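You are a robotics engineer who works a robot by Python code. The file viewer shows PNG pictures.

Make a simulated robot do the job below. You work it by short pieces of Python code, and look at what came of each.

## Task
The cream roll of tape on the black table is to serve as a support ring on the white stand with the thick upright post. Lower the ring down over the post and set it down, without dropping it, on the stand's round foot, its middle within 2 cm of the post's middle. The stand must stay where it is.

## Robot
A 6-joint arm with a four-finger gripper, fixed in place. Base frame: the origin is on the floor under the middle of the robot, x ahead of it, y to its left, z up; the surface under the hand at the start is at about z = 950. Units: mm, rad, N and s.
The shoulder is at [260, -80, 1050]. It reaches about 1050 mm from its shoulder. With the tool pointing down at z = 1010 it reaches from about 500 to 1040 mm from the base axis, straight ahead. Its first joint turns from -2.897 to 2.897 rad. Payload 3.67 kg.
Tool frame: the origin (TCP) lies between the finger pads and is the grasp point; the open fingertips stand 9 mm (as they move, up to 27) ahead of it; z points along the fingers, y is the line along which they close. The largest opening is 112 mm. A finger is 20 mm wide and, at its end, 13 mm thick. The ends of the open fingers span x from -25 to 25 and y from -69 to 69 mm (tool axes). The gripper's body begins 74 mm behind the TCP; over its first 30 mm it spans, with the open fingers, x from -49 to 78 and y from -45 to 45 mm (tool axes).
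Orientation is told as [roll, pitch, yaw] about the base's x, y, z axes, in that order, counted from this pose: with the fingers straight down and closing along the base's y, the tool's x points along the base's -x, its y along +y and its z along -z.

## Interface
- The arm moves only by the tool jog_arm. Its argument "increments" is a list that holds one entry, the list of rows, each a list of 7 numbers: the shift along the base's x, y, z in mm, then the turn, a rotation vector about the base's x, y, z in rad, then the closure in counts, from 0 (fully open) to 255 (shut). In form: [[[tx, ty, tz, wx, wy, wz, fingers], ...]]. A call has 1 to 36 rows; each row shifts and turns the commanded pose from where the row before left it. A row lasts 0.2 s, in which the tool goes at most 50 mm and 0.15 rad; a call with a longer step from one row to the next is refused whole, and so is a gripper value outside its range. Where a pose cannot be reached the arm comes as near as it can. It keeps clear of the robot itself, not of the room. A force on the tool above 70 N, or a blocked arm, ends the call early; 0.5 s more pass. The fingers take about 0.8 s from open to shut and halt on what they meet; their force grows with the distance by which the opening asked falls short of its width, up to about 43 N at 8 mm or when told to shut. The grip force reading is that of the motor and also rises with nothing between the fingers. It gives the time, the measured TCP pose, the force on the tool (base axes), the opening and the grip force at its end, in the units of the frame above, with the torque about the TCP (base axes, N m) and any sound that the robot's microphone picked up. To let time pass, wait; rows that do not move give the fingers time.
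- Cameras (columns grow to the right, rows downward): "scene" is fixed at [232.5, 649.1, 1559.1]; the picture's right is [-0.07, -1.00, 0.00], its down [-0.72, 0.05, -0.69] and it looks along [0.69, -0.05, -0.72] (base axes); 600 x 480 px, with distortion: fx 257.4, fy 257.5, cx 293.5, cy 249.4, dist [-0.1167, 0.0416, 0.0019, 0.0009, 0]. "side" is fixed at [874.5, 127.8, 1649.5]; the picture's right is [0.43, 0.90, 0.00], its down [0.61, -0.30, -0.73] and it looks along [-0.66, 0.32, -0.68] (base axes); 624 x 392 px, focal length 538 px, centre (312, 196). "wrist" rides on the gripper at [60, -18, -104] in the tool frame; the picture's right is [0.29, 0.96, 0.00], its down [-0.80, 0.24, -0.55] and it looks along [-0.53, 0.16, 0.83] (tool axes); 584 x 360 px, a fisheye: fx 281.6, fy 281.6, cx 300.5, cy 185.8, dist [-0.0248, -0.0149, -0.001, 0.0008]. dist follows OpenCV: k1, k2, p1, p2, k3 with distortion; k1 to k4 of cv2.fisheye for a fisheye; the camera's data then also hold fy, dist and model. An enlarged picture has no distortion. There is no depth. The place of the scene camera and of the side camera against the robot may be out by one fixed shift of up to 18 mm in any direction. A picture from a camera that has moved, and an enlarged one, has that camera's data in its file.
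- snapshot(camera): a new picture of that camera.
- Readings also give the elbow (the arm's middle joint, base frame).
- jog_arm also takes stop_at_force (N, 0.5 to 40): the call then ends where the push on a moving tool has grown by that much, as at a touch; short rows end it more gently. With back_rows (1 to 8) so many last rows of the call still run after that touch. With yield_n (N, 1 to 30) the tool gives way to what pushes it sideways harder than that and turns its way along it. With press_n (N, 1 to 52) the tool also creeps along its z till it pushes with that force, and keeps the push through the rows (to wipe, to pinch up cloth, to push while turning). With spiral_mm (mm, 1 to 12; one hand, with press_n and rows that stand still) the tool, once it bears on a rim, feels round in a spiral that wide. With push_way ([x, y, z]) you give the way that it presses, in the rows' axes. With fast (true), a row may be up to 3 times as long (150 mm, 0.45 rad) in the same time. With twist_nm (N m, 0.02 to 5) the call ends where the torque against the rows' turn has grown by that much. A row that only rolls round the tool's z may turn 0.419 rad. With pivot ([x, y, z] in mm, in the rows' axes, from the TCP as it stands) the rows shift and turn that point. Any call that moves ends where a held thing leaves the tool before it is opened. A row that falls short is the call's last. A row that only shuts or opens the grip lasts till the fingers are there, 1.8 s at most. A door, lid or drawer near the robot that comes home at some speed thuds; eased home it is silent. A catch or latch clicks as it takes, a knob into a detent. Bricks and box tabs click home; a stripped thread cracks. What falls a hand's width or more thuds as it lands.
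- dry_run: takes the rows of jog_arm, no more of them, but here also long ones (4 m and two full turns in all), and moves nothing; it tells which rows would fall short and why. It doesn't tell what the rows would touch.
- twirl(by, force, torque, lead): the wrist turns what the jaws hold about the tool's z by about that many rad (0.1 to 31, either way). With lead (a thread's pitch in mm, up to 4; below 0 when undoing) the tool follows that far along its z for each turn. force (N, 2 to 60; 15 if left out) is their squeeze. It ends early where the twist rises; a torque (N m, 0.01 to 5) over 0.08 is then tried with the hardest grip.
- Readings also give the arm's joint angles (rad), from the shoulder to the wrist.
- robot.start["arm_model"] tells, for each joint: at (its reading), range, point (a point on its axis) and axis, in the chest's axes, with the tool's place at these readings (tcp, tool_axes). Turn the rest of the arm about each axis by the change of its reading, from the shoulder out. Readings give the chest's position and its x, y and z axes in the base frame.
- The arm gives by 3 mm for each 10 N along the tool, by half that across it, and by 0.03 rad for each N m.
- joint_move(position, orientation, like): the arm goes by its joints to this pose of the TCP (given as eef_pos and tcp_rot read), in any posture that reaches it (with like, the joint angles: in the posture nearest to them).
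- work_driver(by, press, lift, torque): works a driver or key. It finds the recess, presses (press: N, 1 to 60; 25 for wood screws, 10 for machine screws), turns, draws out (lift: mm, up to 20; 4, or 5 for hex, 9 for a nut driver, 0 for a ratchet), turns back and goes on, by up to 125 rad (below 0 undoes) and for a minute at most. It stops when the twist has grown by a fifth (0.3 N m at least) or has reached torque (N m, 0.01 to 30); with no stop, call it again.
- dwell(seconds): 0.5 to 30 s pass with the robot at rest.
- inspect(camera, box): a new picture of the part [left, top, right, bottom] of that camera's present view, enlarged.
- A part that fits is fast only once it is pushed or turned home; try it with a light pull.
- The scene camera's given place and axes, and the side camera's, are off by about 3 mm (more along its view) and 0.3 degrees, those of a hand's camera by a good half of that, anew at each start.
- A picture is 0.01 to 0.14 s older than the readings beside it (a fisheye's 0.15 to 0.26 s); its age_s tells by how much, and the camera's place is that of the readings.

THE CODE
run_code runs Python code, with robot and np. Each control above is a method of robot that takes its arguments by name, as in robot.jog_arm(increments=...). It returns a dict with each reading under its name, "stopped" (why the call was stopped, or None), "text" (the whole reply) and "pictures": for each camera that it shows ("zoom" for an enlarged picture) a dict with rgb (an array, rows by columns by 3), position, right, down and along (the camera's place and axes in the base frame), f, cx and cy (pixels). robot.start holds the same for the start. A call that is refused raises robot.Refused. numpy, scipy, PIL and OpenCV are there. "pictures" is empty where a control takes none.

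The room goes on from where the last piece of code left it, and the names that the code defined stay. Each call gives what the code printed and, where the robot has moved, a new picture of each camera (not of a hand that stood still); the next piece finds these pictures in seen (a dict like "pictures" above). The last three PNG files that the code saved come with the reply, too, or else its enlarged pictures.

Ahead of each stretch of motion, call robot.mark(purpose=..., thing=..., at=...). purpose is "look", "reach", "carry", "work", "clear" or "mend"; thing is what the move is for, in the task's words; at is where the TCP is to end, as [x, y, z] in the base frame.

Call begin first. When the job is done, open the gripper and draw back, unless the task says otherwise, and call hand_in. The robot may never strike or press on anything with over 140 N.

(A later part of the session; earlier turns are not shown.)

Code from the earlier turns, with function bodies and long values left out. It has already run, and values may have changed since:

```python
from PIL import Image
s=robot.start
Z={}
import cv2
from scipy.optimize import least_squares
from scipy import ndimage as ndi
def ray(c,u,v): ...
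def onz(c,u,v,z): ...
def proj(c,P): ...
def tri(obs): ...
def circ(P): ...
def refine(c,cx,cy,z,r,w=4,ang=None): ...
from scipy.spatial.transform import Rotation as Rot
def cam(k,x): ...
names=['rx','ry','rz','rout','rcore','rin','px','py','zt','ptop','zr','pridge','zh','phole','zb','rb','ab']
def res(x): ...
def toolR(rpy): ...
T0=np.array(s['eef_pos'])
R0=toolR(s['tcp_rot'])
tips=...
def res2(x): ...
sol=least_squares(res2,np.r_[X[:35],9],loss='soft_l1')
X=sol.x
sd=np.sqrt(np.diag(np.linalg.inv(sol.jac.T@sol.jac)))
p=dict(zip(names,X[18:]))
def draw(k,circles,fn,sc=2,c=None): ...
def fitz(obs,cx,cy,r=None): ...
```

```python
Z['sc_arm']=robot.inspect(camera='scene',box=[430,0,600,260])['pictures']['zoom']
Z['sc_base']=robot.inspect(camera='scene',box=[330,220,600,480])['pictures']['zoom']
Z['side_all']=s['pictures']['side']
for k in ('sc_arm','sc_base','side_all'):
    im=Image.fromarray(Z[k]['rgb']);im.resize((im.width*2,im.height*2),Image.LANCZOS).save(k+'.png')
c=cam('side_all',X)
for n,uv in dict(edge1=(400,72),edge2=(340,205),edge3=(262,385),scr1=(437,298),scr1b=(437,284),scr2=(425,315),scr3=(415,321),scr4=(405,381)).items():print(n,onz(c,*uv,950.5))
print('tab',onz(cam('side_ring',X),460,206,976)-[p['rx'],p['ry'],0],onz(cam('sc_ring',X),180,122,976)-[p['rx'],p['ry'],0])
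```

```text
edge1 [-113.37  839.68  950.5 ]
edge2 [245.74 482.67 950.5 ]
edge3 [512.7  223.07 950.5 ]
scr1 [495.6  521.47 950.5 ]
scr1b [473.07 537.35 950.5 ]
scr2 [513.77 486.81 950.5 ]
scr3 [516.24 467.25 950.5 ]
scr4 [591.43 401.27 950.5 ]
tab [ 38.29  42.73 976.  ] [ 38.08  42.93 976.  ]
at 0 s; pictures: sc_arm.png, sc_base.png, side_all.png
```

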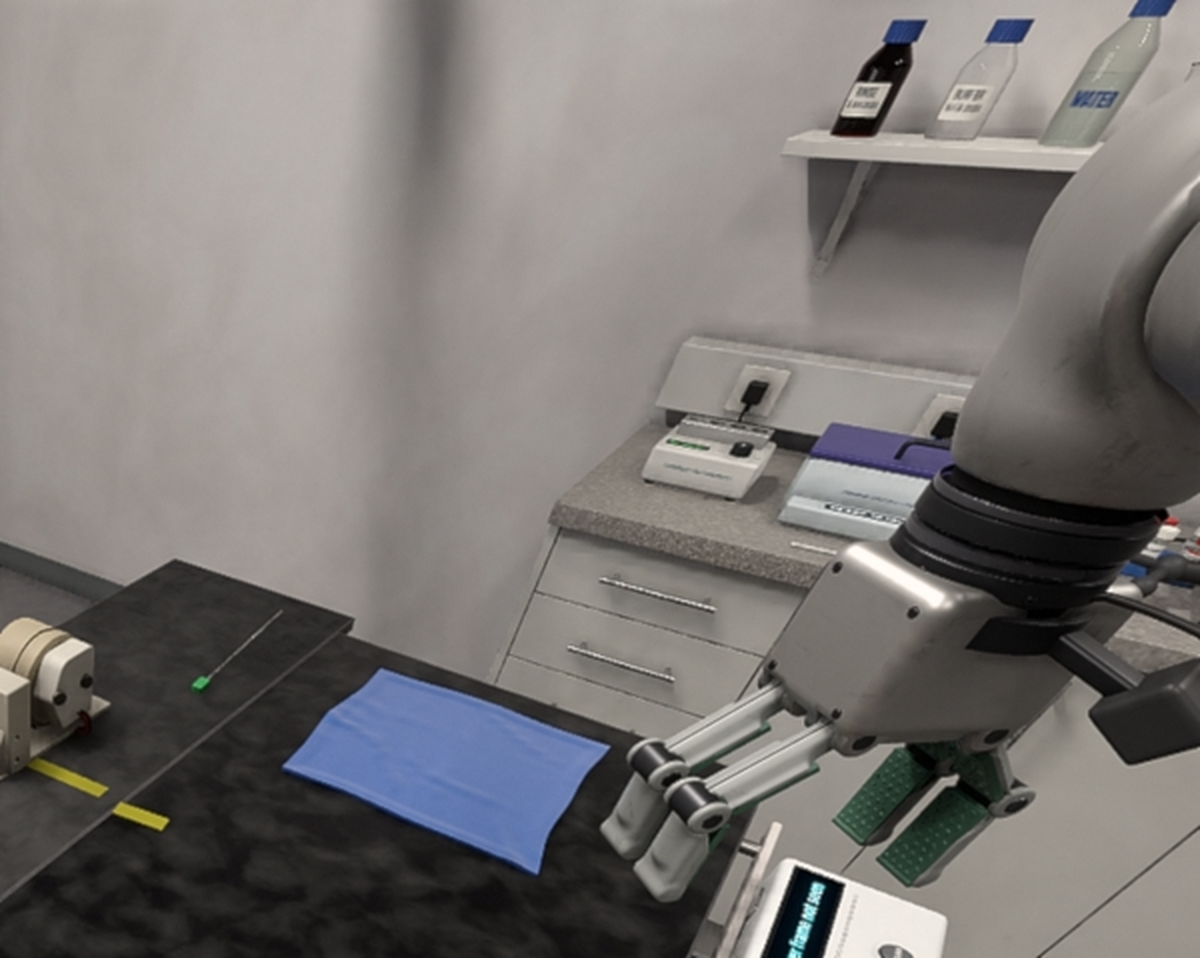

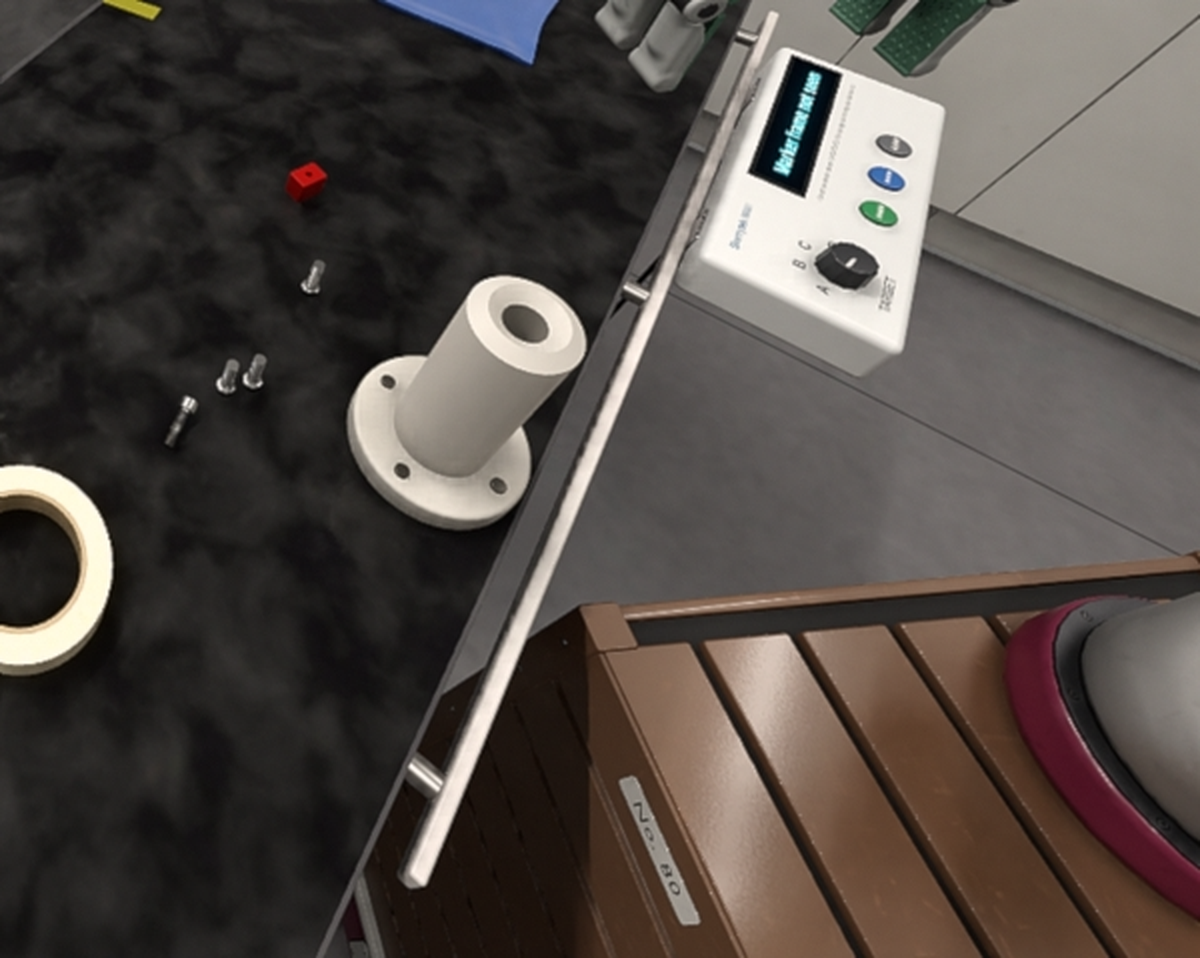

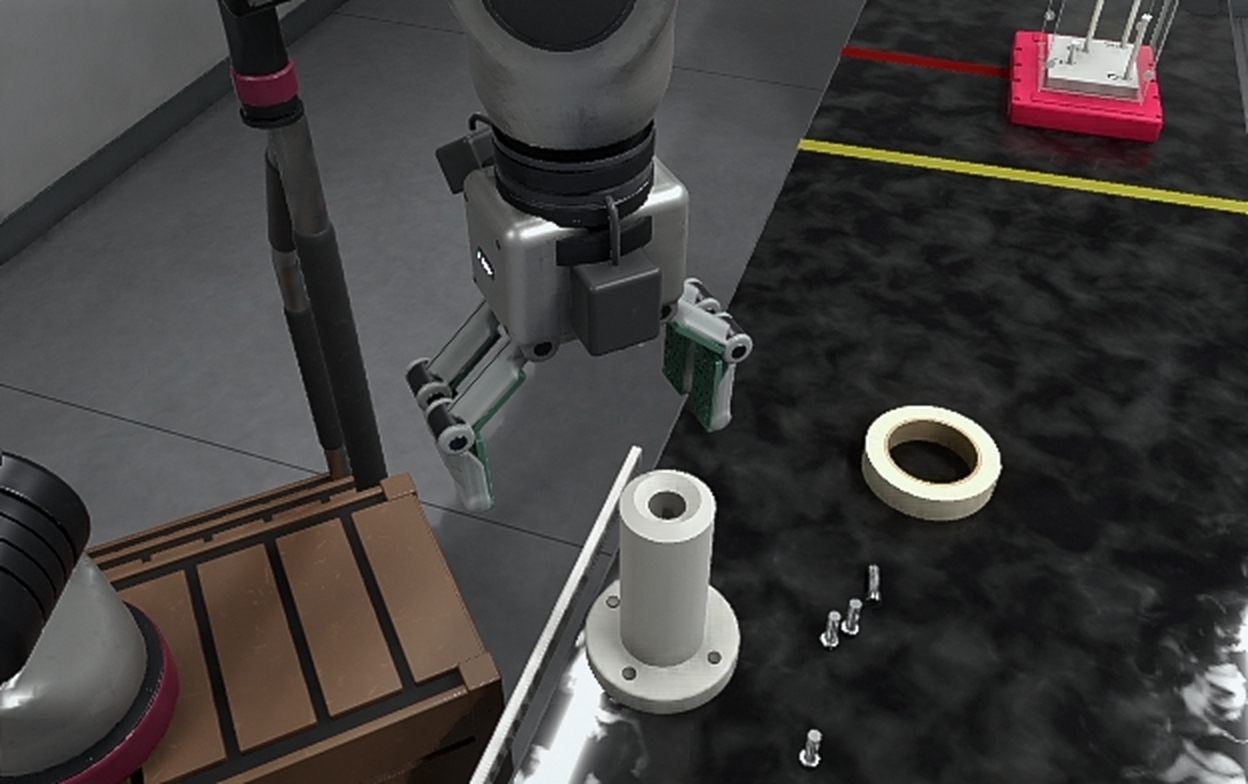

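```python
cs=cam('side_all',X)
print('crate corner',tri([(cs,493/2,655/2),(cam('sc_base',X),583/2,605/2)]))
zc=tri([(cs,493/2,655/2),(cam('sc_base',X),583/2,605/2)])[0][2]
for uv in [(204,237),(185,241),(168,238),(45,275)]:print(uv,onz(cs,*uv,zc))
for z in (1100,1200,1300,1400):print(z,onz(cs,132,42,z))
cg=cam('side_gr',X)
for uv in [(667,470),(778,433),(780,325),(660,360)]:
    d=ray(cg,uv[0]/2,uv[1]/2);P=cg['position']+d*(571-cg['position'][0])/d[0];print('box',R0.T@(P-T0))
Z['side_pole']=robot.inspect(camera='side',box=[60,0,260,130])['pictures']['zoom']
Z['side_pole2']=robot.inspect(camera='side',box=[60,120,290,280])['pictures']['zoom']
am=s['arm_model'];CH=np.array(s['chest position']);CA=np.array(s['chest axes']).T
def fk(q):
    Rm=np.eye(3);t=np.zeros(3);pts=[]
    for i in range(7):
        a=np.array(am['axis'][i]);pt=np.array(am['point'][i]);pts.append(CH+CA@(Rm@pt+t))
        Ri=Rot.from_rotvec(a*(q[i]-am['at'][i])).as_matrix()
        t=Rm@(pt-Ri@pt)+t;Rm=Rm@Ri
    return CH+CA@(Rm@am['tcp']+t),CA@Rm@np.array(am['tool_axes']).T,np.array(pts)
def ik(P,Rt,q0):
    def f(q):
        a,b,_=fk(q);return np.r_[a-P,300*Rot.from_matrix(b@Rt.T).as_rotvec(),q[2]]
    r=least_squares(f,q0);return r.x,r.cost
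def pose(az,al,up=False):
    az,al=np.radians([az,al]);f=np.array([np.cos(az),np.sin(az),0]);z=f*np.sin(al)-np.array([0,0,np.cos(al)])
    x=f*np.cos(al)+np.array([0,0,np.sin(al)]);x=x if up else -x
    return np.c_[x,np.cross(z,x),z]
for nm,P in (('ring',[406,640,980]),('stand',[465,352,1000]),('over',[465,352,1170])):
    for az,up in [(-20,0),(0,0),(20,0),(40,0),(60,0),(150,1),(165,1)]:
        q0=np.array(am['at'])+[0,.6,0,0,0,0,0]
        Rt=pose(az,60,up);rv=Rot.from_matrix(Rt@R0.T).as_rotvec();q=np.array(am['at'])
        for t in np.linspace(.1,1,10):q,e=ik(T0+(P-T0)*t,Rot.from_rotvec(rv*t).as_matrix()@R0,q)
        pts=fk(q)[2];print(nm,az,up,q,round(e,1),pts[3].round(),pts[5].round())
```

```text
crate corner (array([374.1 , 250.68, 877.37]), [np.float64(4.9), np.float64(4.9)])
(204, 237) [145.28 244.55 877.37]
(185, 241) [139.68 208.91 877.37]
(168, 238) [118.1  181.73 877.37]
(45, 275) [111.75 -39.56 877.37]
1100 [-249.73  240.36 1100.  ]
1200 [ -40.82  219.59 1200.  ]
1300 [ 168.09  198.82 1300.  ]
1400 [ 377.    178.05 1400.  ]
box [-48.8  -14.02 -86.36]
box [-48.86  15.01 -87.15]
box [ -48.79   14.74 -118.99]
box [ -48.73  -15.03 -118.91]
ring -20 0 [-1.68  1.19 -0.    0.81 -0.9   1.71  2.18] 0.0 [ 214.  327. 1169.] [ 214.  710. 1098.]
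ring 0 0 [-1.7   0.95 -0.    1.32 -1.09  1.33  2.24] 0.0 [ 214.  286. 1263.] [ 201.  640. 1098.]
ring 20 0 [-1.66  0.79  0.    1.67 -1.4   1.02  2.33] 0.0 [ 231.  248. 1320.] [ 214.  570. 1098.]
ring 40 0 [-1.55  0.67 -0.    1.9  -1.87  0.76  2.5 ] 0.0 [ 265.  215. 1357.] [ 249.  508. 1098.]
ring 60 0 [-1.39  0.61 -0.    1.98 -2.55  0.54  2.79] 0.0 [ 311.  190. 1375.] [ 304.  463. 1098.]
ring 150 1 [-1.13  0.92 -0.    1.07  1.11  1.29  1.23] 0.0 [ 414.  249. 1273.] [ 583.  538. 1098.]
ring 165 1 [-1.14  1.07  0.    0.77  1.02  1.58  1.26] 0.0 [ 423.  277. 1216.] [ 604.  587. 1098.]
stand -20 0 [-1.62  0.49  0.    2.15 -0.98  1.29  2.67] 0.0 [ 248.  157. 1403.] [ 273.  422. 1118.]
stand 0 0 [-1.61  0.38 -0.    2.39 -1.33  1.1   2.72] 0.0 [ 253.  114. 1428.] [ 260.  352. 1118.]
stand 20 0 [-1.49  0.27 -0.    2.58 -1.82  0.95  2.81] 0.0 [ 272.   71. 1447.] [ 273.  282. 1118.]
stand 40 0 [-1.23  0.19  0.    2.68 -2.5   0.82  2.95] 0.0 [ 300.   32. 1458.] [ 308.  220. 1118.]
stand 60 0 [-0.94  0.16  0.    2.63 -3.29  0.7   3.2 ] 0.0 [ 324.    8. 1461.] [ 363.  175. 1118.]
stand 150 1 [-0.78  0.53 -0.    1.82  1.02  1.38  0.78] 0.0 [ 436.   96. 1395.] [ 642.  250. 1118.]
stand 165 1 [-0.83  0.61  0.    1.68  0.88  1.54  0.74] 0.0 [ 445.  124. 1374.] [ 663.  299. 1118.]
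over -20 0 [-1.63  0.26 -0.    1.99 -0.92  1.53  2.34] 0.0 [ 251.   67. 1449.] [ 273.  422. 1288.]
over 0 0 [-1.64  0.1  -0.    2.21 -1.13  1.27  2.26] 0.0 [ 254.    4. 1467.] [ 260.  352. 1288.]
over 20 0 [-1.57 -0.05  0.    2.4  -1.39  0.97  2.2 ] 0.0 [ 260.  -62. 1475.] [ 273.  282. 1288.]
over 40 0 [-1.36 -0.19 -0.    2.53 -1.78  0.58  2.2 ] 0.0 [ 252. -120. 1473.] [ 308.  220. 1288.]
over 60 0 [-1.05 -0.22  0.    2.29 -4.01 -0.02  4.01] 30.5 [ 232. -127. 1471.] [ 356.  176. 1282.]
over 150 1 [-0.79  0.29 -0.    1.66  0.99  1.59  1.11] 0.0 [ 373.   34. 1444.] [ 642.  250. 1288.]
over 165 1 [-0.83  0.4   0.    1.51  0.91  1.78  1.03] 0.0 [ 395.   69. 1425.] [ 663.  299. 1288.]
at 0 s; pictures: 015_zoom.png, 016_zoom.png
```

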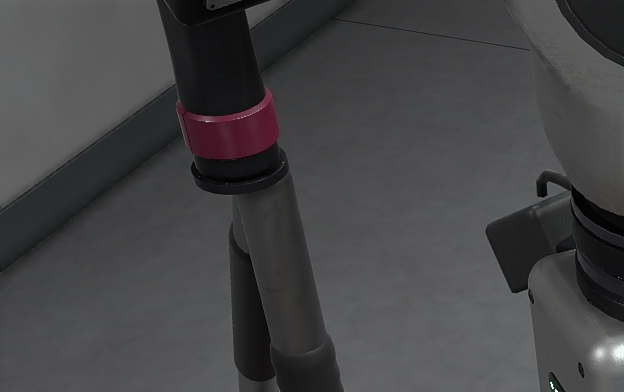

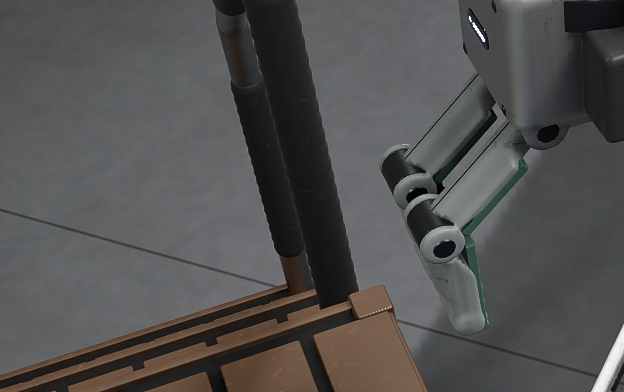

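```python
def rounded(z,xr,yr):return [[x,y,z] for x in np.linspace(*xr,5) for y in np.linspace(*yr,5)]
HP=[]
for sg in(-1,1):
    for x in(-25,0,25):
        HP+=[[x,sg*56,9],[x,sg*69,9],[x,sg*56,-15],[x,sg*56,-32],[x,sg*76,-38],[x,sg*42,-45],[x,sg*25,-60],[x,sg*55,-58]]
HP+=rounded(-74,(-31,31),(-45,45))+rounded(-105,(-31,31),(-45,45))+rounded(-140,(-31,31),(-45,45))+rounded(-86,(-49,-31),(-15,15))+rounded(-119,(-49,-31),(-15,15))
HP+=[[74,-7,-97],[66,-35,-97],[78,-10,-104],[88,-12,-119],[80,-39,-119]]
for z,r in((-150,42),(-175,52),(-205,60),(-236,65)):HP+=[[r*np.cos(a),r*np.sin(a),z] for a in np.linspace(0,6.28,16)]
HP=np.array(HP,float)
def dcyl(P,cx,cy,r,zt):
    dr=np.hypot(P[:,0]-cx,P[:,1]-cy)-r;dz=P[:,2]-zt
    return np.where((dr>0)&(dz>0),np.hypot(dr,dz),np.maximum(dr,dz)).min()
def bez(cp,t):
    cp=[np.array(c,float) for c in cp]
    while len(cp)>1:cp=[a+(b-a)*t for a,b in zip(cp,cp[1:])]
    return cp[0]
def path(cp,Ra,Rb,n,rend=1.0):
    tt=np.linspace(0,1,400);PP=np.array([bez(cp,t) for t in tt]);L=np.r_[0,np.cumsum(np.linalg.norm(np.diff(PP,axis=0),axis=1))]
    rv=Rot.from_matrix(Rb@Ra.T).as_rotvec();out=[]
    for u in np.arange(n+1)/n:
        e=(1-np.cos(np.pi*u))/2;er=(1-np.cos(np.pi*min(1,u/rend)))/2
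        out.append((bez(cp,np.interp(e*L[-1],L,tt)),Rot.from_rotvec(rv*er).as_matrix()@Ra))
    return out
def rows(pa,g):
    return [[*map(float,b[0]-a[0]),*map(float,Rot.from_matrix(b[1]@a[1].T).as_rotvec()),int(g)] for a,b in zip(pa,pa[1:])]
def check(pa,q):
    q=np.array(q,float)
    for P,Rt in pa:
        q,e=ik(P,Rt,q);pts=fk(q)[2];W=P+HP@Rt.T
        fa=np.linspace(pts[4],pts[5],20)
        print(P.round(),q,'post',round(dcyl(W,p['px'],p['py'],31,1117)),'arm',round(dcyl(fa,p['px'],p['py'],31,1117)-65),'low',round(W[:,2].min()-951),'elb',pts[3].round())
AZ=30;AL=58;Rg=pose(AZ,AL);fw=np.array([np.cos(np.radians(AZ)),np.sin(np.radians(AZ)),0]);lat=np.array([-fw[1],fw[0],0])
G=np.array([p['rx'],p['ry'],980.7])+5.6*fw
PRE=G-55*fw+[0,0,22]
pa=path([T0,T0+[-80,170,0],PRE-25*fw+[0,0,190],PRE],R0,Rg,18,0.9)
check(pa,s['joint angles'])
rw=rows(pa,0);print(np.linalg.norm(np.array(rw)[:,:3],axis=1).max(),np.linalg.norm(np.array(rw)[:,3:6],axis=1).max())
print(robot.dry_run(increments=[rw])['text'])
```

```text
[ 522.  272. 1268.] [-1.09  0.04  0.    1.55  0.    1.56  1.09] post 142 arm 329 low 308 elb [ 286.  -29. 1471.]
[ 520.  276. 1268.] [-1.1   0.04 -0.    1.55 -0.01  1.55  1.09] post 142 arm 328 low 308 elb [ 286.  -29. 1471.]
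[ 515.  286. 1268.] [-1.13  0.04  0.    1.55 -0.03  1.52  1.11] post 142 arm 326 low 307 elb [ 284.  -28. 1471.]
[ 507.  303. 1267.] [-1.18  0.04 -0.    1.56 -0.06  1.49  1.15] post 141 arm 322 low 304 elb [ 282.  -25. 1471.]
[ 496.  326. 1266.] [-1.25  0.05 -0.    1.57 -0.12  1.44  1.19] post 138 arm 318 low 300 elb [ 279.  -21. 1470.]
[ 481.  355. 1262.] [-1.33  0.07 -0.    1.58 -0.19  1.38  1.25] post 130 arm 311 low 294 elb [ 276.  -13. 1469.]
[ 465.  387. 1256.] [-1.41  0.09 -0.    1.6  -0.28  1.31  1.32] post 119 arm 301 low 285 elb [ 272.   -2. 1468.]
[ 446.  422. 1246.] [-1.49  0.13  0.    1.62 -0.38  1.24  1.4 ] post 106 arm 291 low 272 elb [ 267.   14. 1464.]
[ 427.  459. 1231.] [-1.57  0.18 -0.    1.64 -0.5   1.17  1.49] post 93 arm 281 low 256 elb [ 260.   34. 1459.]
[ 409.  495. 1212.] [-1.63  0.23  0.    1.67 -0.63  1.1   1.59] post 91 arm 271 low 235 elb [ 252.   57. 1452.]
[ 392.  528. 1187.] [-1.67  0.3  -0.    1.69 -0.77  1.04  1.7 ] post 104 arm 261 low 209 elb [ 244.   83. 1443.]
[ 378.  557. 1158.] [-1.7   0.37 -0.    1.73 -0.92  0.99  1.82] post 125 arm 251 low 180 elb [ 235.  108. 1431.]
[ 368.  579. 1125.] [-1.72  0.43  0.    1.76 -1.07  0.95  1.95] post 144 arm 239 low 147 elb [ 229.  132. 1417.]
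[ 362.  595. 1092.] [-1.72  0.49 -0.    1.79 -1.21  0.93  2.08] post 157 arm 226 low 115 elb [ 225.  154. 1404.]
[ 360.  605. 1062.] [-1.72  0.55 -0.    1.82 -1.33  0.91  2.19] post 166 arm 215 low 85 elb [ 223.  172. 1391.]
[ 360.  611. 1037.] [-1.71  0.59 -0.    1.84 -1.42  0.91  2.27] post 170 arm 205 low 60 elb [ 223.  187. 1379.]
[ 362.  614. 1018.] [-1.7   0.62  0.    1.85 -1.47  0.91  2.33] post 172 arm 198 low 41 elb [ 223.  197. 1371.]
[ 363.  615. 1007.] [-1.7   0.64 -0.    1.86 -1.49  0.9   2.35] post 172 arm 194 low 30 elb [ 224.  203. 1366.]
[ 363.  615. 1003.] [-1.7   0.64 -0.    1.86 -1.5   0.9   2.36] post 172 arm 193 low 26 elb [ 224.  205. 1364.]
44.90085776999379 0.10907227265672269
every row is in reach
at 0 s; pictures: scene, wrist, side
```

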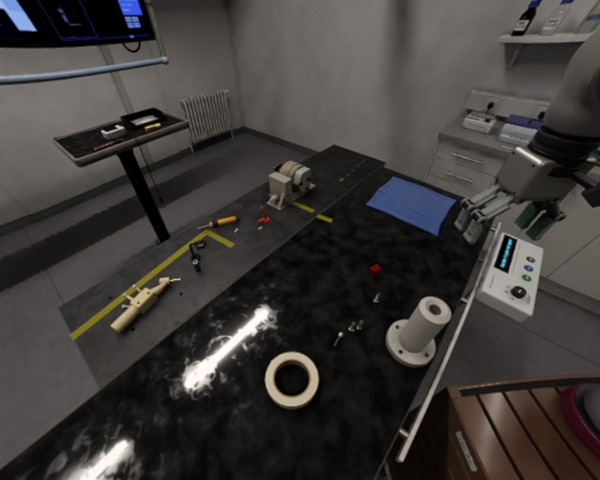

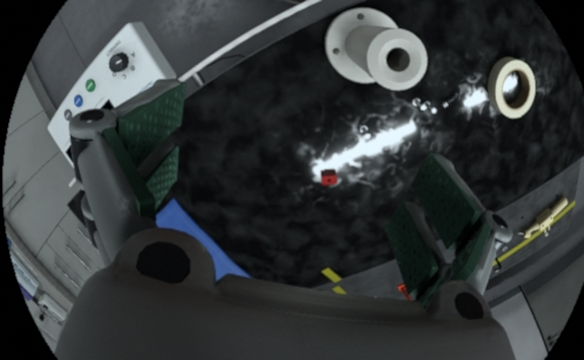

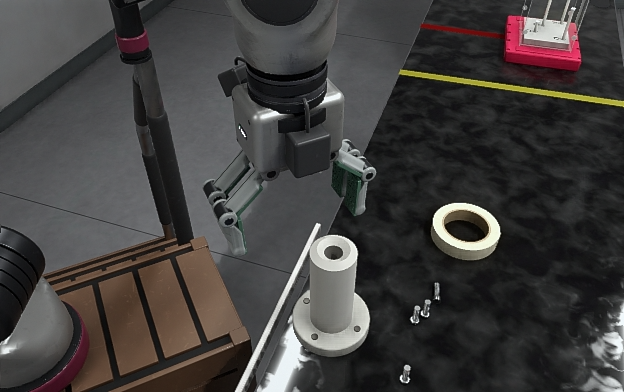

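```python
AZ=38;Rg=pose(AZ,AL);fw=np.array([np.cos(np.radians(AZ)),np.sin(np.radians(AZ)),0]);lat=np.array([-fw[1],fw[0],0])
G=np.array([p['rx'],p['ry'],980.7])+5.6*fw
PRE=G-50*fw+[0,0,16]
pa=path([T0,T0+[-50,170,-10],PRE-15*fw+[0,0,170],PRE],R0,Rg,18,0.92)
check(pa[::2],s['joint angles'])
rw=rows(pa,0)
d=robot.dry_run(increments=[rw])['text'];print(d)
if 'every row' in d:
    robot.mark(purpose='reach',thing='cream roll of tape',at=G.tolist())
    r=robot.jog_arm(increments=[rw]);print(r['text']);print(PRE)
```

```text
[ 522.  272. 1268.] [-1.09  0.04  0.    1.55  0.    1.56  1.09] post 142 arm 329 low 308 elb [ 286.  -29. 1471.]
[ 518.  287. 1267.] [-1.13  0.04  0.    1.55 -0.02  1.52  1.1 ] post 141 arm 325 low 306 elb [ 285.  -27. 1471.]
[ 503.  328. 1262.] [-1.23  0.06  0.    1.57 -0.11  1.42  1.16] post 135 arm 314 low 296 elb [ 282.  -18. 1470.]
[ 479.  389. 1248.] [-1.37  0.1   0.    1.61 -0.25  1.27  1.25] post 110 arm 292 low 276 elb [ 276.    0. 1467.]
[ 446.  459. 1219.] [-1.52  0.17 -0.    1.67 -0.47  1.09  1.4 ] post 78 arm 262 low 243 elb [ 266.   31. 1460.]
[ 411.  525. 1174.] [-1.62  0.27  0.    1.76 -0.77  0.91  1.63] post 88 arm 233 low 195 elb [ 253.   72. 1447.]
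[ 384.  576. 1115.] [-1.66  0.39  0.    1.85 -1.14  0.8   1.93] post 126 arm 209 low 136 elb [ 242.  117. 1426.]
[ 372.  603. 1055.] [-1.66  0.5  -0.    1.92 -1.49  0.77  2.23] post 153 arm 188 low 77 elb [ 240.  158. 1402.]
[ 370.  611. 1012.] [-1.64  0.58 -0.    1.95 -1.68  0.79  2.4 ] post 160 arm 172 low 35 elb [ 241.  184. 1383.]
[371. 612. 997.] [-1.64  0.6  -0.    1.96 -1.72  0.79  2.44] post 161 arm 167 low 20 elb [ 242.  193. 1376.]
every row is in reach
time: 4.7
eef_pos: [368.0, 610.5, 997.5]
tcp_rot: [0.008, -1.014, 0.657]
wrist_force: [-0.2, -0.4, -0.4]
moment: [0.03, 0.02, -0.02]
grip_width: 112.1
gripper_force: 0.2
joint angles: [-1.641, 0.593, 0.0, 1.965, -1.724, 0.791, 2.452]
elbow: [242.2, 187.0, 1380.3]
joints allow a turn about the tool's z of: [0.524, -5.411]
chest position: [260.8, 1.2, 1048.0]
chest axes: [[1.0, 0.0, -0.001], [0.0, 1.0, -0.0012], [0.001, 0.0012, 1.0]]
[370.89 612.27 996.7 ]
at 5 s; pictures: scene, wrist, side
```

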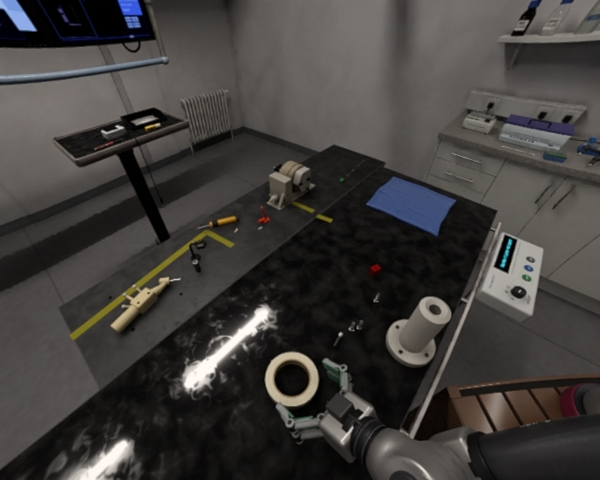

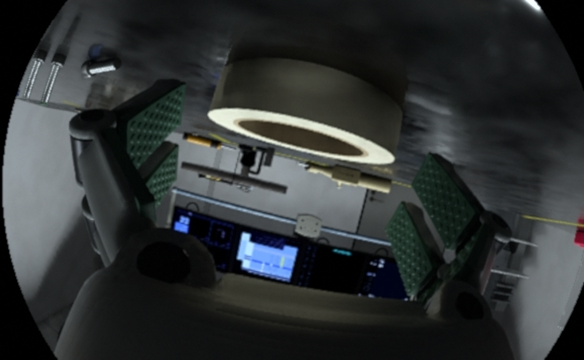

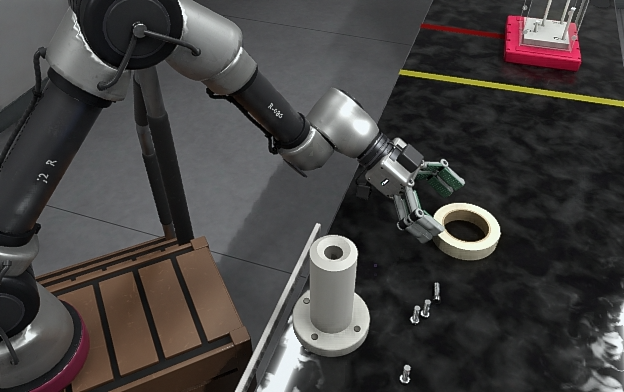

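```python
T1=np.array(r['eef_pos']);R1=toolR(r['tcp_rot'])
o=robot.inspect(camera='scene',box=[255,345,365,445]);Z['sc_1']=o['pictures']['zoom'];print(o['text'])
Z['side_1']=robot.inspect(camera='side',box=[385,160,515,270])['pictures']['zoom']
Z['wr_1']=robot.inspect(camera='wrist',box=[140,40,460,240])['pictures']['zoom']
print({a:b for a,b in Z['wr_1'].items() if a!='rgb'},R1.T@(Z['wr_1']['position']-T1),R0.T@(Z['wr_gr']['position']-T0))
for k in ('sc_1','side_1','wr_1'):
    c=cam(k,X) if k[0]=='s' else Z[k]
    im=cv2.resize(Z[k]['rgb'],None,fx=2,fy=2,interpolation=cv2.INTER_CUBIC)
    if k[0]=='w':im=(255*(im/255.)**.6).astype(np.uint8)
    for y in (-56,56):
        for x in (-25,-5,5,25):
            q=proj(c,T1+R1@[x,y,9]);print(k,x,y,q*2)
            cv2.circle(im,tuple(int(v) for v in q*2),2,(255,0,0),-1)
    a=np.linspace(0,2*np.pi,60)
    for q in proj(c,np.c_[p['rx']+p['rout']*np.cos(a),p['ry']+p['rout']*np.sin(a),np.full(60,p['rz'])]):cv2.circle(im,tuple(int(v) for v in q*2),1,(255,0,0),-1)
    Image.fromarray(im).save(k+'.png')
```

```text
4.32 times; it has an f, cx and cy of its own
{'position': array([ 286.3,  521.1, 1001.8]), 'right': array([-0.71,  0.66, -0.24]), 'down': array([-0.18,  0.16,  0.97]), 'along': array([0.68, 0.73, 0.01]), 'f': 395.1, 'cx': 293.1, 'cy': 381.0, 'age_s': 0.198} [  59.39  -20.06 -103.71] [  59.55  -18.48 -104.38]
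sc_1 -25 -56 [688.68 161.2 ]
sc_1 -5 -56 [715.83 222.95]
sc_1 5 -56 [729.14 253.23]
sc_1 25 -56 [755.26 312.64]
sc_1 -25 56 [316.28 535.41]
sc_1 -5 56 [351.83 598.75]
sc_1 5 56 [369.23 629.74]
sc_1 25 56 [403.29 690.42]
side_1 -25 -56 [589.17 470.66]
side_1 -5 -56 [531.69 507.31]
side_1 5 -56 [503.68 525.17]
side_1 25 -56 [449.07 559.99]
side_1 -25 56 [719.67 172.53]
side_1 -5 56 [664.54 211.08]
side_1 5 56 [637.63 229.9 ]
side_1 25 56 [585.06 266.67]
wr_1 -25 -56 [237.6  741.52]
wr_1 -5 -56 [244.44 636.56]
wr_1 5 -56 [248.32 576.96]
wr_1 25 -56 [257.24 440.  ]
wr_1 -25 56 [841.45 884.12]
wr_1 -5 56 [893.04 803.24]
wr_1 5 56 [921.87 758.03]
wr_1 25 56 [986.91 656.07]
at 5 s; pictures: sc_1.png, side_1.png, wr_1.png
```

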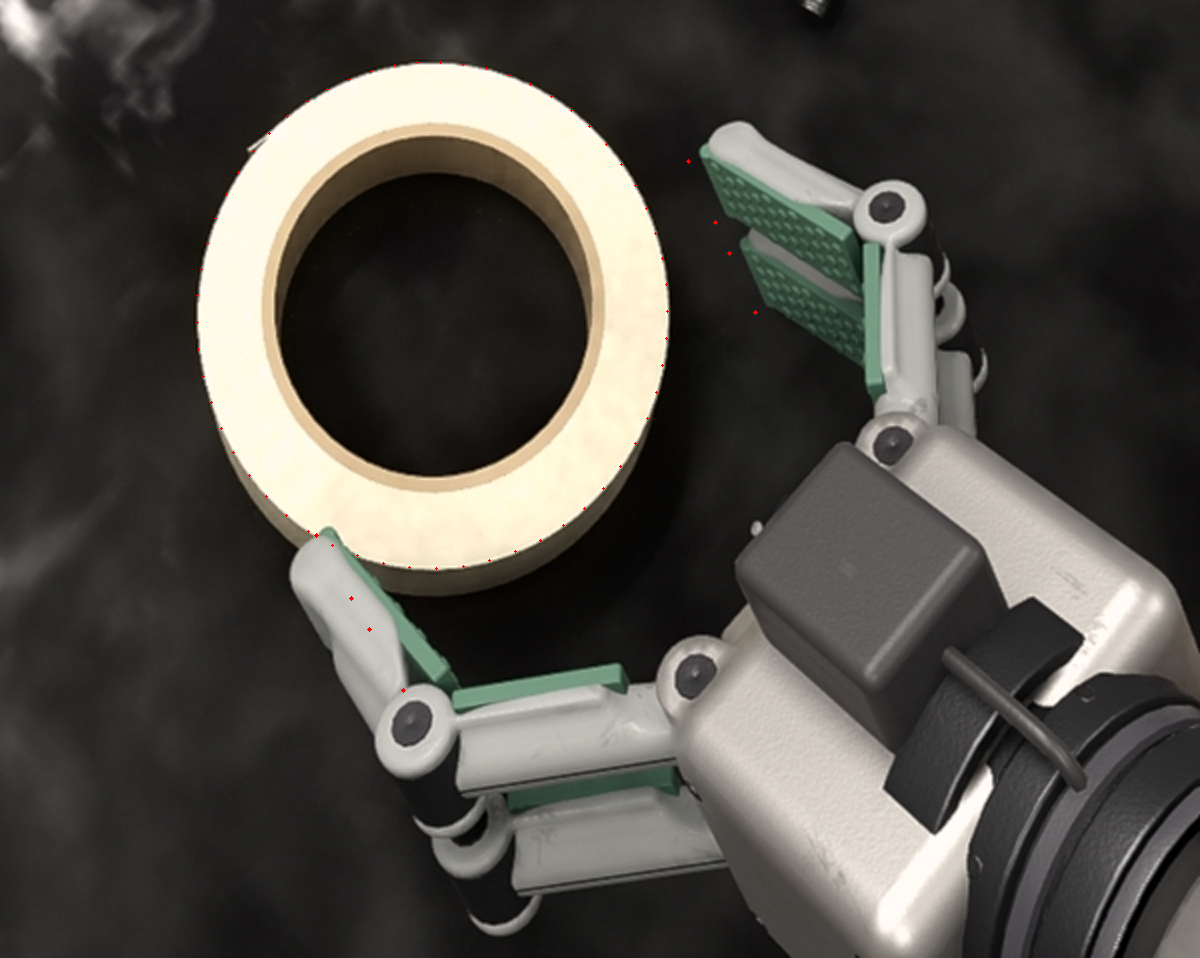

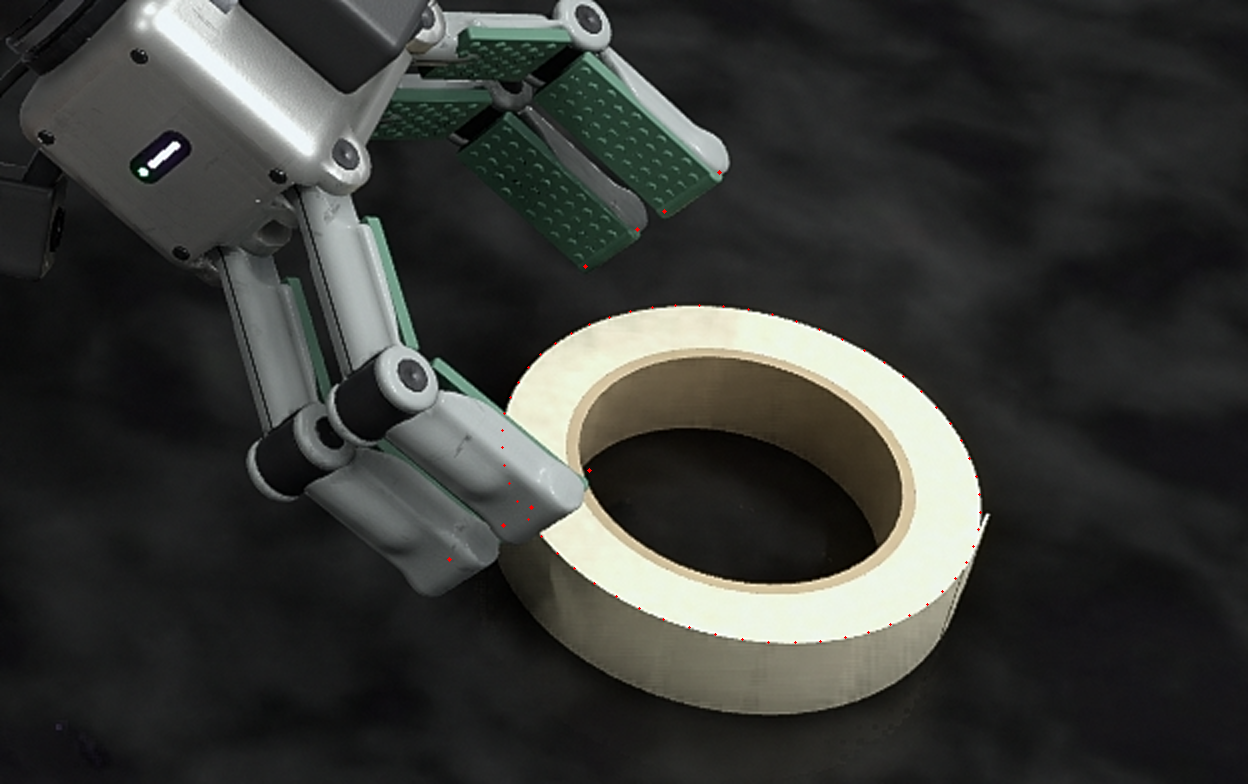

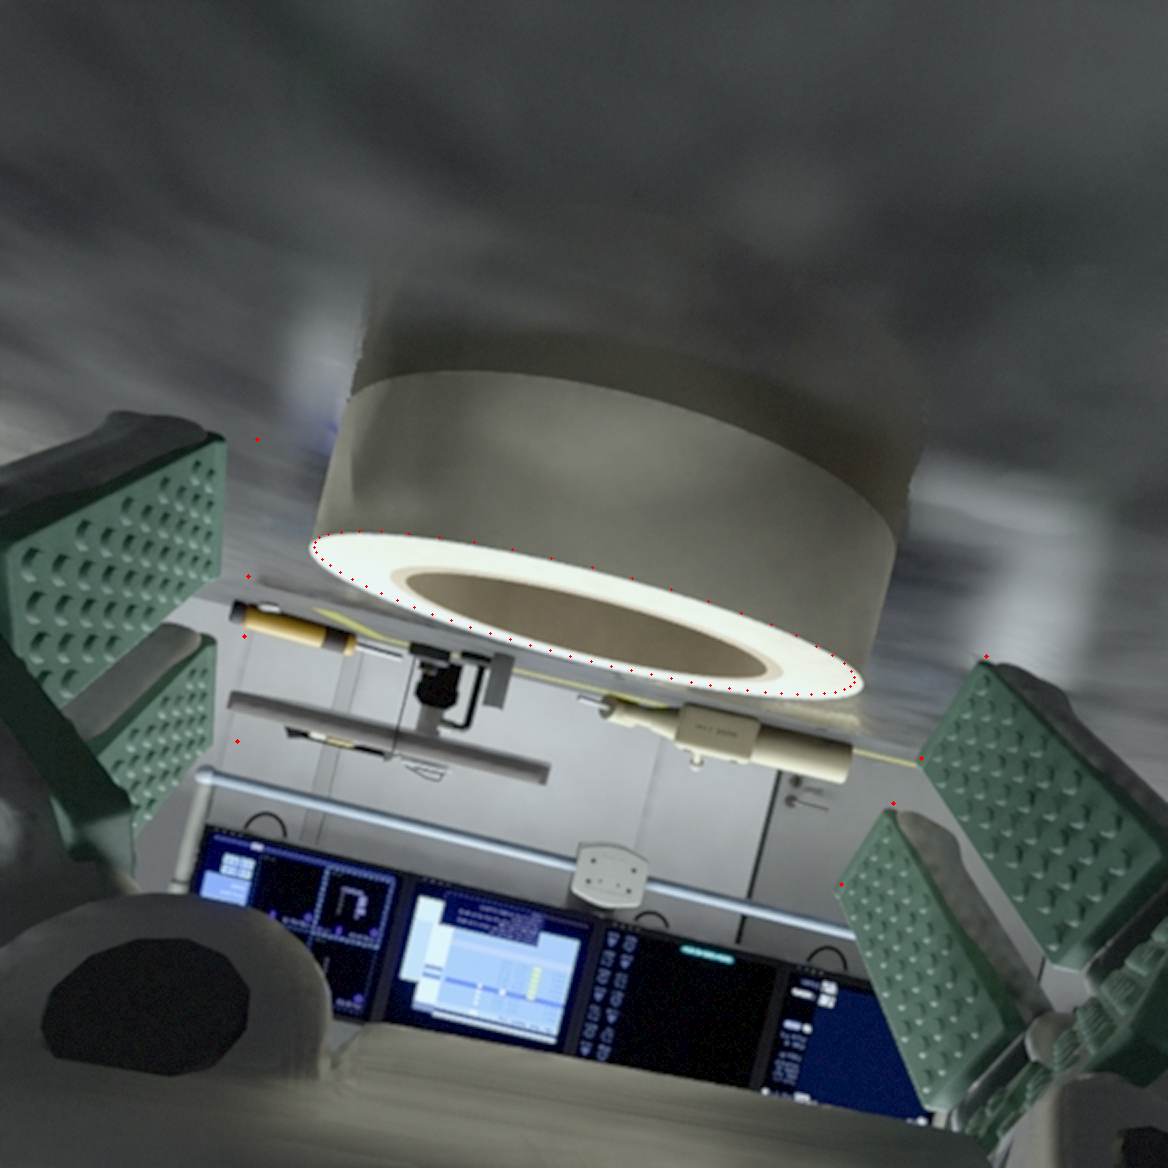

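```python
tips1={'wr_1':{(-25,-56):(215,745),(-5,-56):(217,638),(5,-56):(221,578),(25,-56):(227,435),(-25,56):(836,891),(-5,56):(888,809),(5,56):(918,764),(25,56):(984,659)},
 'sc_1':{(-25,-56):(699,149),(-5,-56):(726,214),(5,-56):(739,242),(25,-56):(767,304),(-25,56):(329,525)},
 'side_1':{(-25,56):(723,179),(-5,56):(665,219),(5,56):(639,236),(25,56):(583,271)}}
E1={}
def ringedges(k,seed,th):
    g=Z[k]['rgb'][...,1];lab,_=ndi.label(g>th); m=(lab==lab[seed[1],seed[0]]).astype(np.uint8)
    cs,_=cv2.findContours(m,cv2.RETR_CCOMP,cv2.CHAIN_APPROX_NONE);return [c[:,0,:].astype(float) for c in sorted(cs,key=len,reverse=True)[:2]]
for k in('sc_1','side_1'):
    for f in('rout','rin'):E1[f,k]=refine(cam(k,X),p['rx'],p['ry'],p['rz'],p[f],w=2.5)
E1['rout','wr_1']=refine(Z['wr_1'],p['rx']-1.5,p['ry']-1.5,p['rz']+.3,p['rout'],w=4)
bot=np.array([(380,381),(450,371),(560,378),(660,397),(760,434),(850,488)])/2-.25
def dist_circle(c,pts,cx,cy,z,r):
    a=np.linspace(0,2*np.pi,361);Q=proj(c,np.c_[cx+r*np.cos(a),cy+r*np.sin(a),np.full(len(a),z)])
    M=(Q[1:]+Q[:-1])/2;i=np.linalg.norm(pts[:,None]-M[None],axis=2).argmin(1);t=Q[i+1]-Q[i];t/=np.linalg.norm(t,axis=1)[:,None]
    d=pts-Q[i];return d[:,0]*t[:,1]-d[:,1]*t[:,0]
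def res3(x):
    rx,ry,rz,ro,ri,zb,hw,tz,wx=x[18:27];Rt=Rot.from_rotvec(x[27:30]/1000).as_matrix()@R1;o=[]
    for (f,k),pts in E1.items():o.append(dist_circle(cam(k,x),pts,rx,ry,rz,ro if f=='rout' else ri)/1.0)
    o.append(dist_circle(cam('wr_1',x),bot,rx,ry,zb,ro)/1.0)
    for k,dd in tips1.items():
        for (a,b),uv in dd.items():
            aa=a+wx*(1 if a in(25,-5) else -1)
            o.append((proj(cam(k,x),T1+Rt@[aa,np.sign(b)*hw,tz])-(np.array(uv)/2-.25))/0.7)
    o+=[(x[0:3]-X[0:3])/3,(x[3:6]-X[3:6])/3,(x[6:9]-X[6:9])/3,(x[9:12]-X[9:12])/3,x[12:15]/2,x[15:18]/3,[(hw-56)/1,(tz-9)/.5,wx/.5],x[27:30]/4]
    return np.concatenate(o)
sol=least_squares(res3,np.r_[X[:12],np.zeros(6),p['rx'],p['ry'],p['rz'],55.8,37.7,951,56,9,0,0,0,0],loss='soft_l1')
X1=sol.x;sd=np.sqrt(np.diag(np.linalg.inv(sol.jac.T@sol.jac)))
print(X1[:18].reshape(3,6));print(X1[18:],sd[18:],sol.cost)
rel=X1[18:21]-T1;Rt=Rot.from_rotvec(X1[27:30]/1000).as_matrix()@R1
print('fw',rel@fw,'lat',rel@lat,'toolY',Rt[:,1],R1[:,1],lat)
print(sol.fun[-24-34:-24].reshape(-1,2))
```

```text
[[ -6.07   2.09 -13.96   2.07   1.81   6.64]
 [ -3.17   2.01 -14.78   0.05  -2.25  -3.33]
 [  0.71   3.52  -1.47   2.25  -0.4    1.64]]
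[404.05 641.64 975.67  55.94  37.76 950.6   56.33   8.88   0.09  -1.16
   2.55  -2.87] [0.4  0.34 0.29 0.15 0.1  0.36 0.2  0.51 0.09 2.7  3.28 3.2 ] 83.4454305862558
fw 47.577961865818565 lat 2.346388604383182 toolY [-0.61  0.79  0.  ] [-0.62  0.79  0.  ] [-0.62  0.79  0.  ]
[[-1.69  0.77]
 [ 0.32 -0.18]
 [-0.63 -0.24]
 [-0.38 -0.08]
 [-0.44  0.08]
 [ 0.26 -0.26]
 [-0.55 -0.22]
 [ 0.33  0.04]
 [-0.89  1.66]
 [-0.72 -0.24]
 [-0.73  0.99]
 [-2.01 -0.43]
 [-2.31 -0.38]
 [-2.1  -0.16]
 [-0.56 -1.25]
 [-0.92 -0.35]
 [ 1.04  0.86]]
at 5 s; pictures: none, as the robot has not moved
```

```python
up=np.array([0,0,1.])
D=27*fw+2.35*lat-16.9*up
pa=path([np.zeros(3),8*fw+2*lat-14*up,D],Rg,Rg,5)
r=robot.jog_arm(increments=[rows(pa,0)]);print(r['text']);print(T1+D)
def local(tag,guess):
    Z['sc_'+tag]=robot.inspect(camera='scene',box=[255,345,365,445])['pictures']['zoom']
    Z['side_'+tag]=robot.inspect(camera='side',box=[385,160,515,270])['pictures']['zoom']
    Z['wr_'+tag]=robot.inspect(camera='wrist',box=[140,40,460,240])['pictures']['zoom']
    for k in('sc_','side_','wr_'):
        im=cv2.resize(Z[k+tag]['rgb'],None,fx=2,fy=2,interpolation=cv2.INTER_CUBIC)
        if k[0]=='w':
            im=(255*(im/255.)**.6).astype(np.uint8);c=cam('wr_1',X1);c['position']=c['position']+guess
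        else:
            c=cam(k+tag,X1)
            for y in (-56.3,56.3):
                for x in (-25,-5,5,25):cv2.circle(im,tuple(int(round(v)) for v in proj(c,T1+guess+Rt@[x,y,9])*2+.5),2,(255,0,0),-1)
        a=np.linspace(0,2*np.pi,60)
        for z in((X1[20],X1[23]) if k[0]=='w' else (X1[20],)):
            for q in proj(c,np.c_[X1[18]+X1[21]*np.cos(a),X1[19]+X1[21]*np.sin(a),np.full(60,z)]):cv2.circle(im,tuple(int(round(v)) for v in q*2+.5),1,(255,0,0),-1)
        Image.fromarray(im).save(k+tag+'.png')
local('2',D)
```

```text
time: 6.2
eef_pos: [388.1, 630.5, 980.5]
tcp_rot: [0.008, -1.014, 0.657]
wrist_force: [0.1, 1.0, -0.2]
moment: [0.0, -0.04, 0.01]
grip_width: 112.1
gripper_force: 0.0
joint angles: [-1.6, 0.651, 0.0, 1.909, -1.761, 0.768, 2.459]
elbow: [252.8, 207.2, 1363.1]
joints allow a turn about the tool's z of: [0.524, -5.411]
chest position: [260.9, 1.3, 1048.0]
chest axes: [[1.0, 0.0, -0.001], [0.0, 1.0, -0.0013], [0.001, 0.0013, 1.0]]
[387.83 628.97 980.6 ]
at 6 s; pictures: scene, wrist, side, sc_2.png, side_2.png, wr_2.png
```

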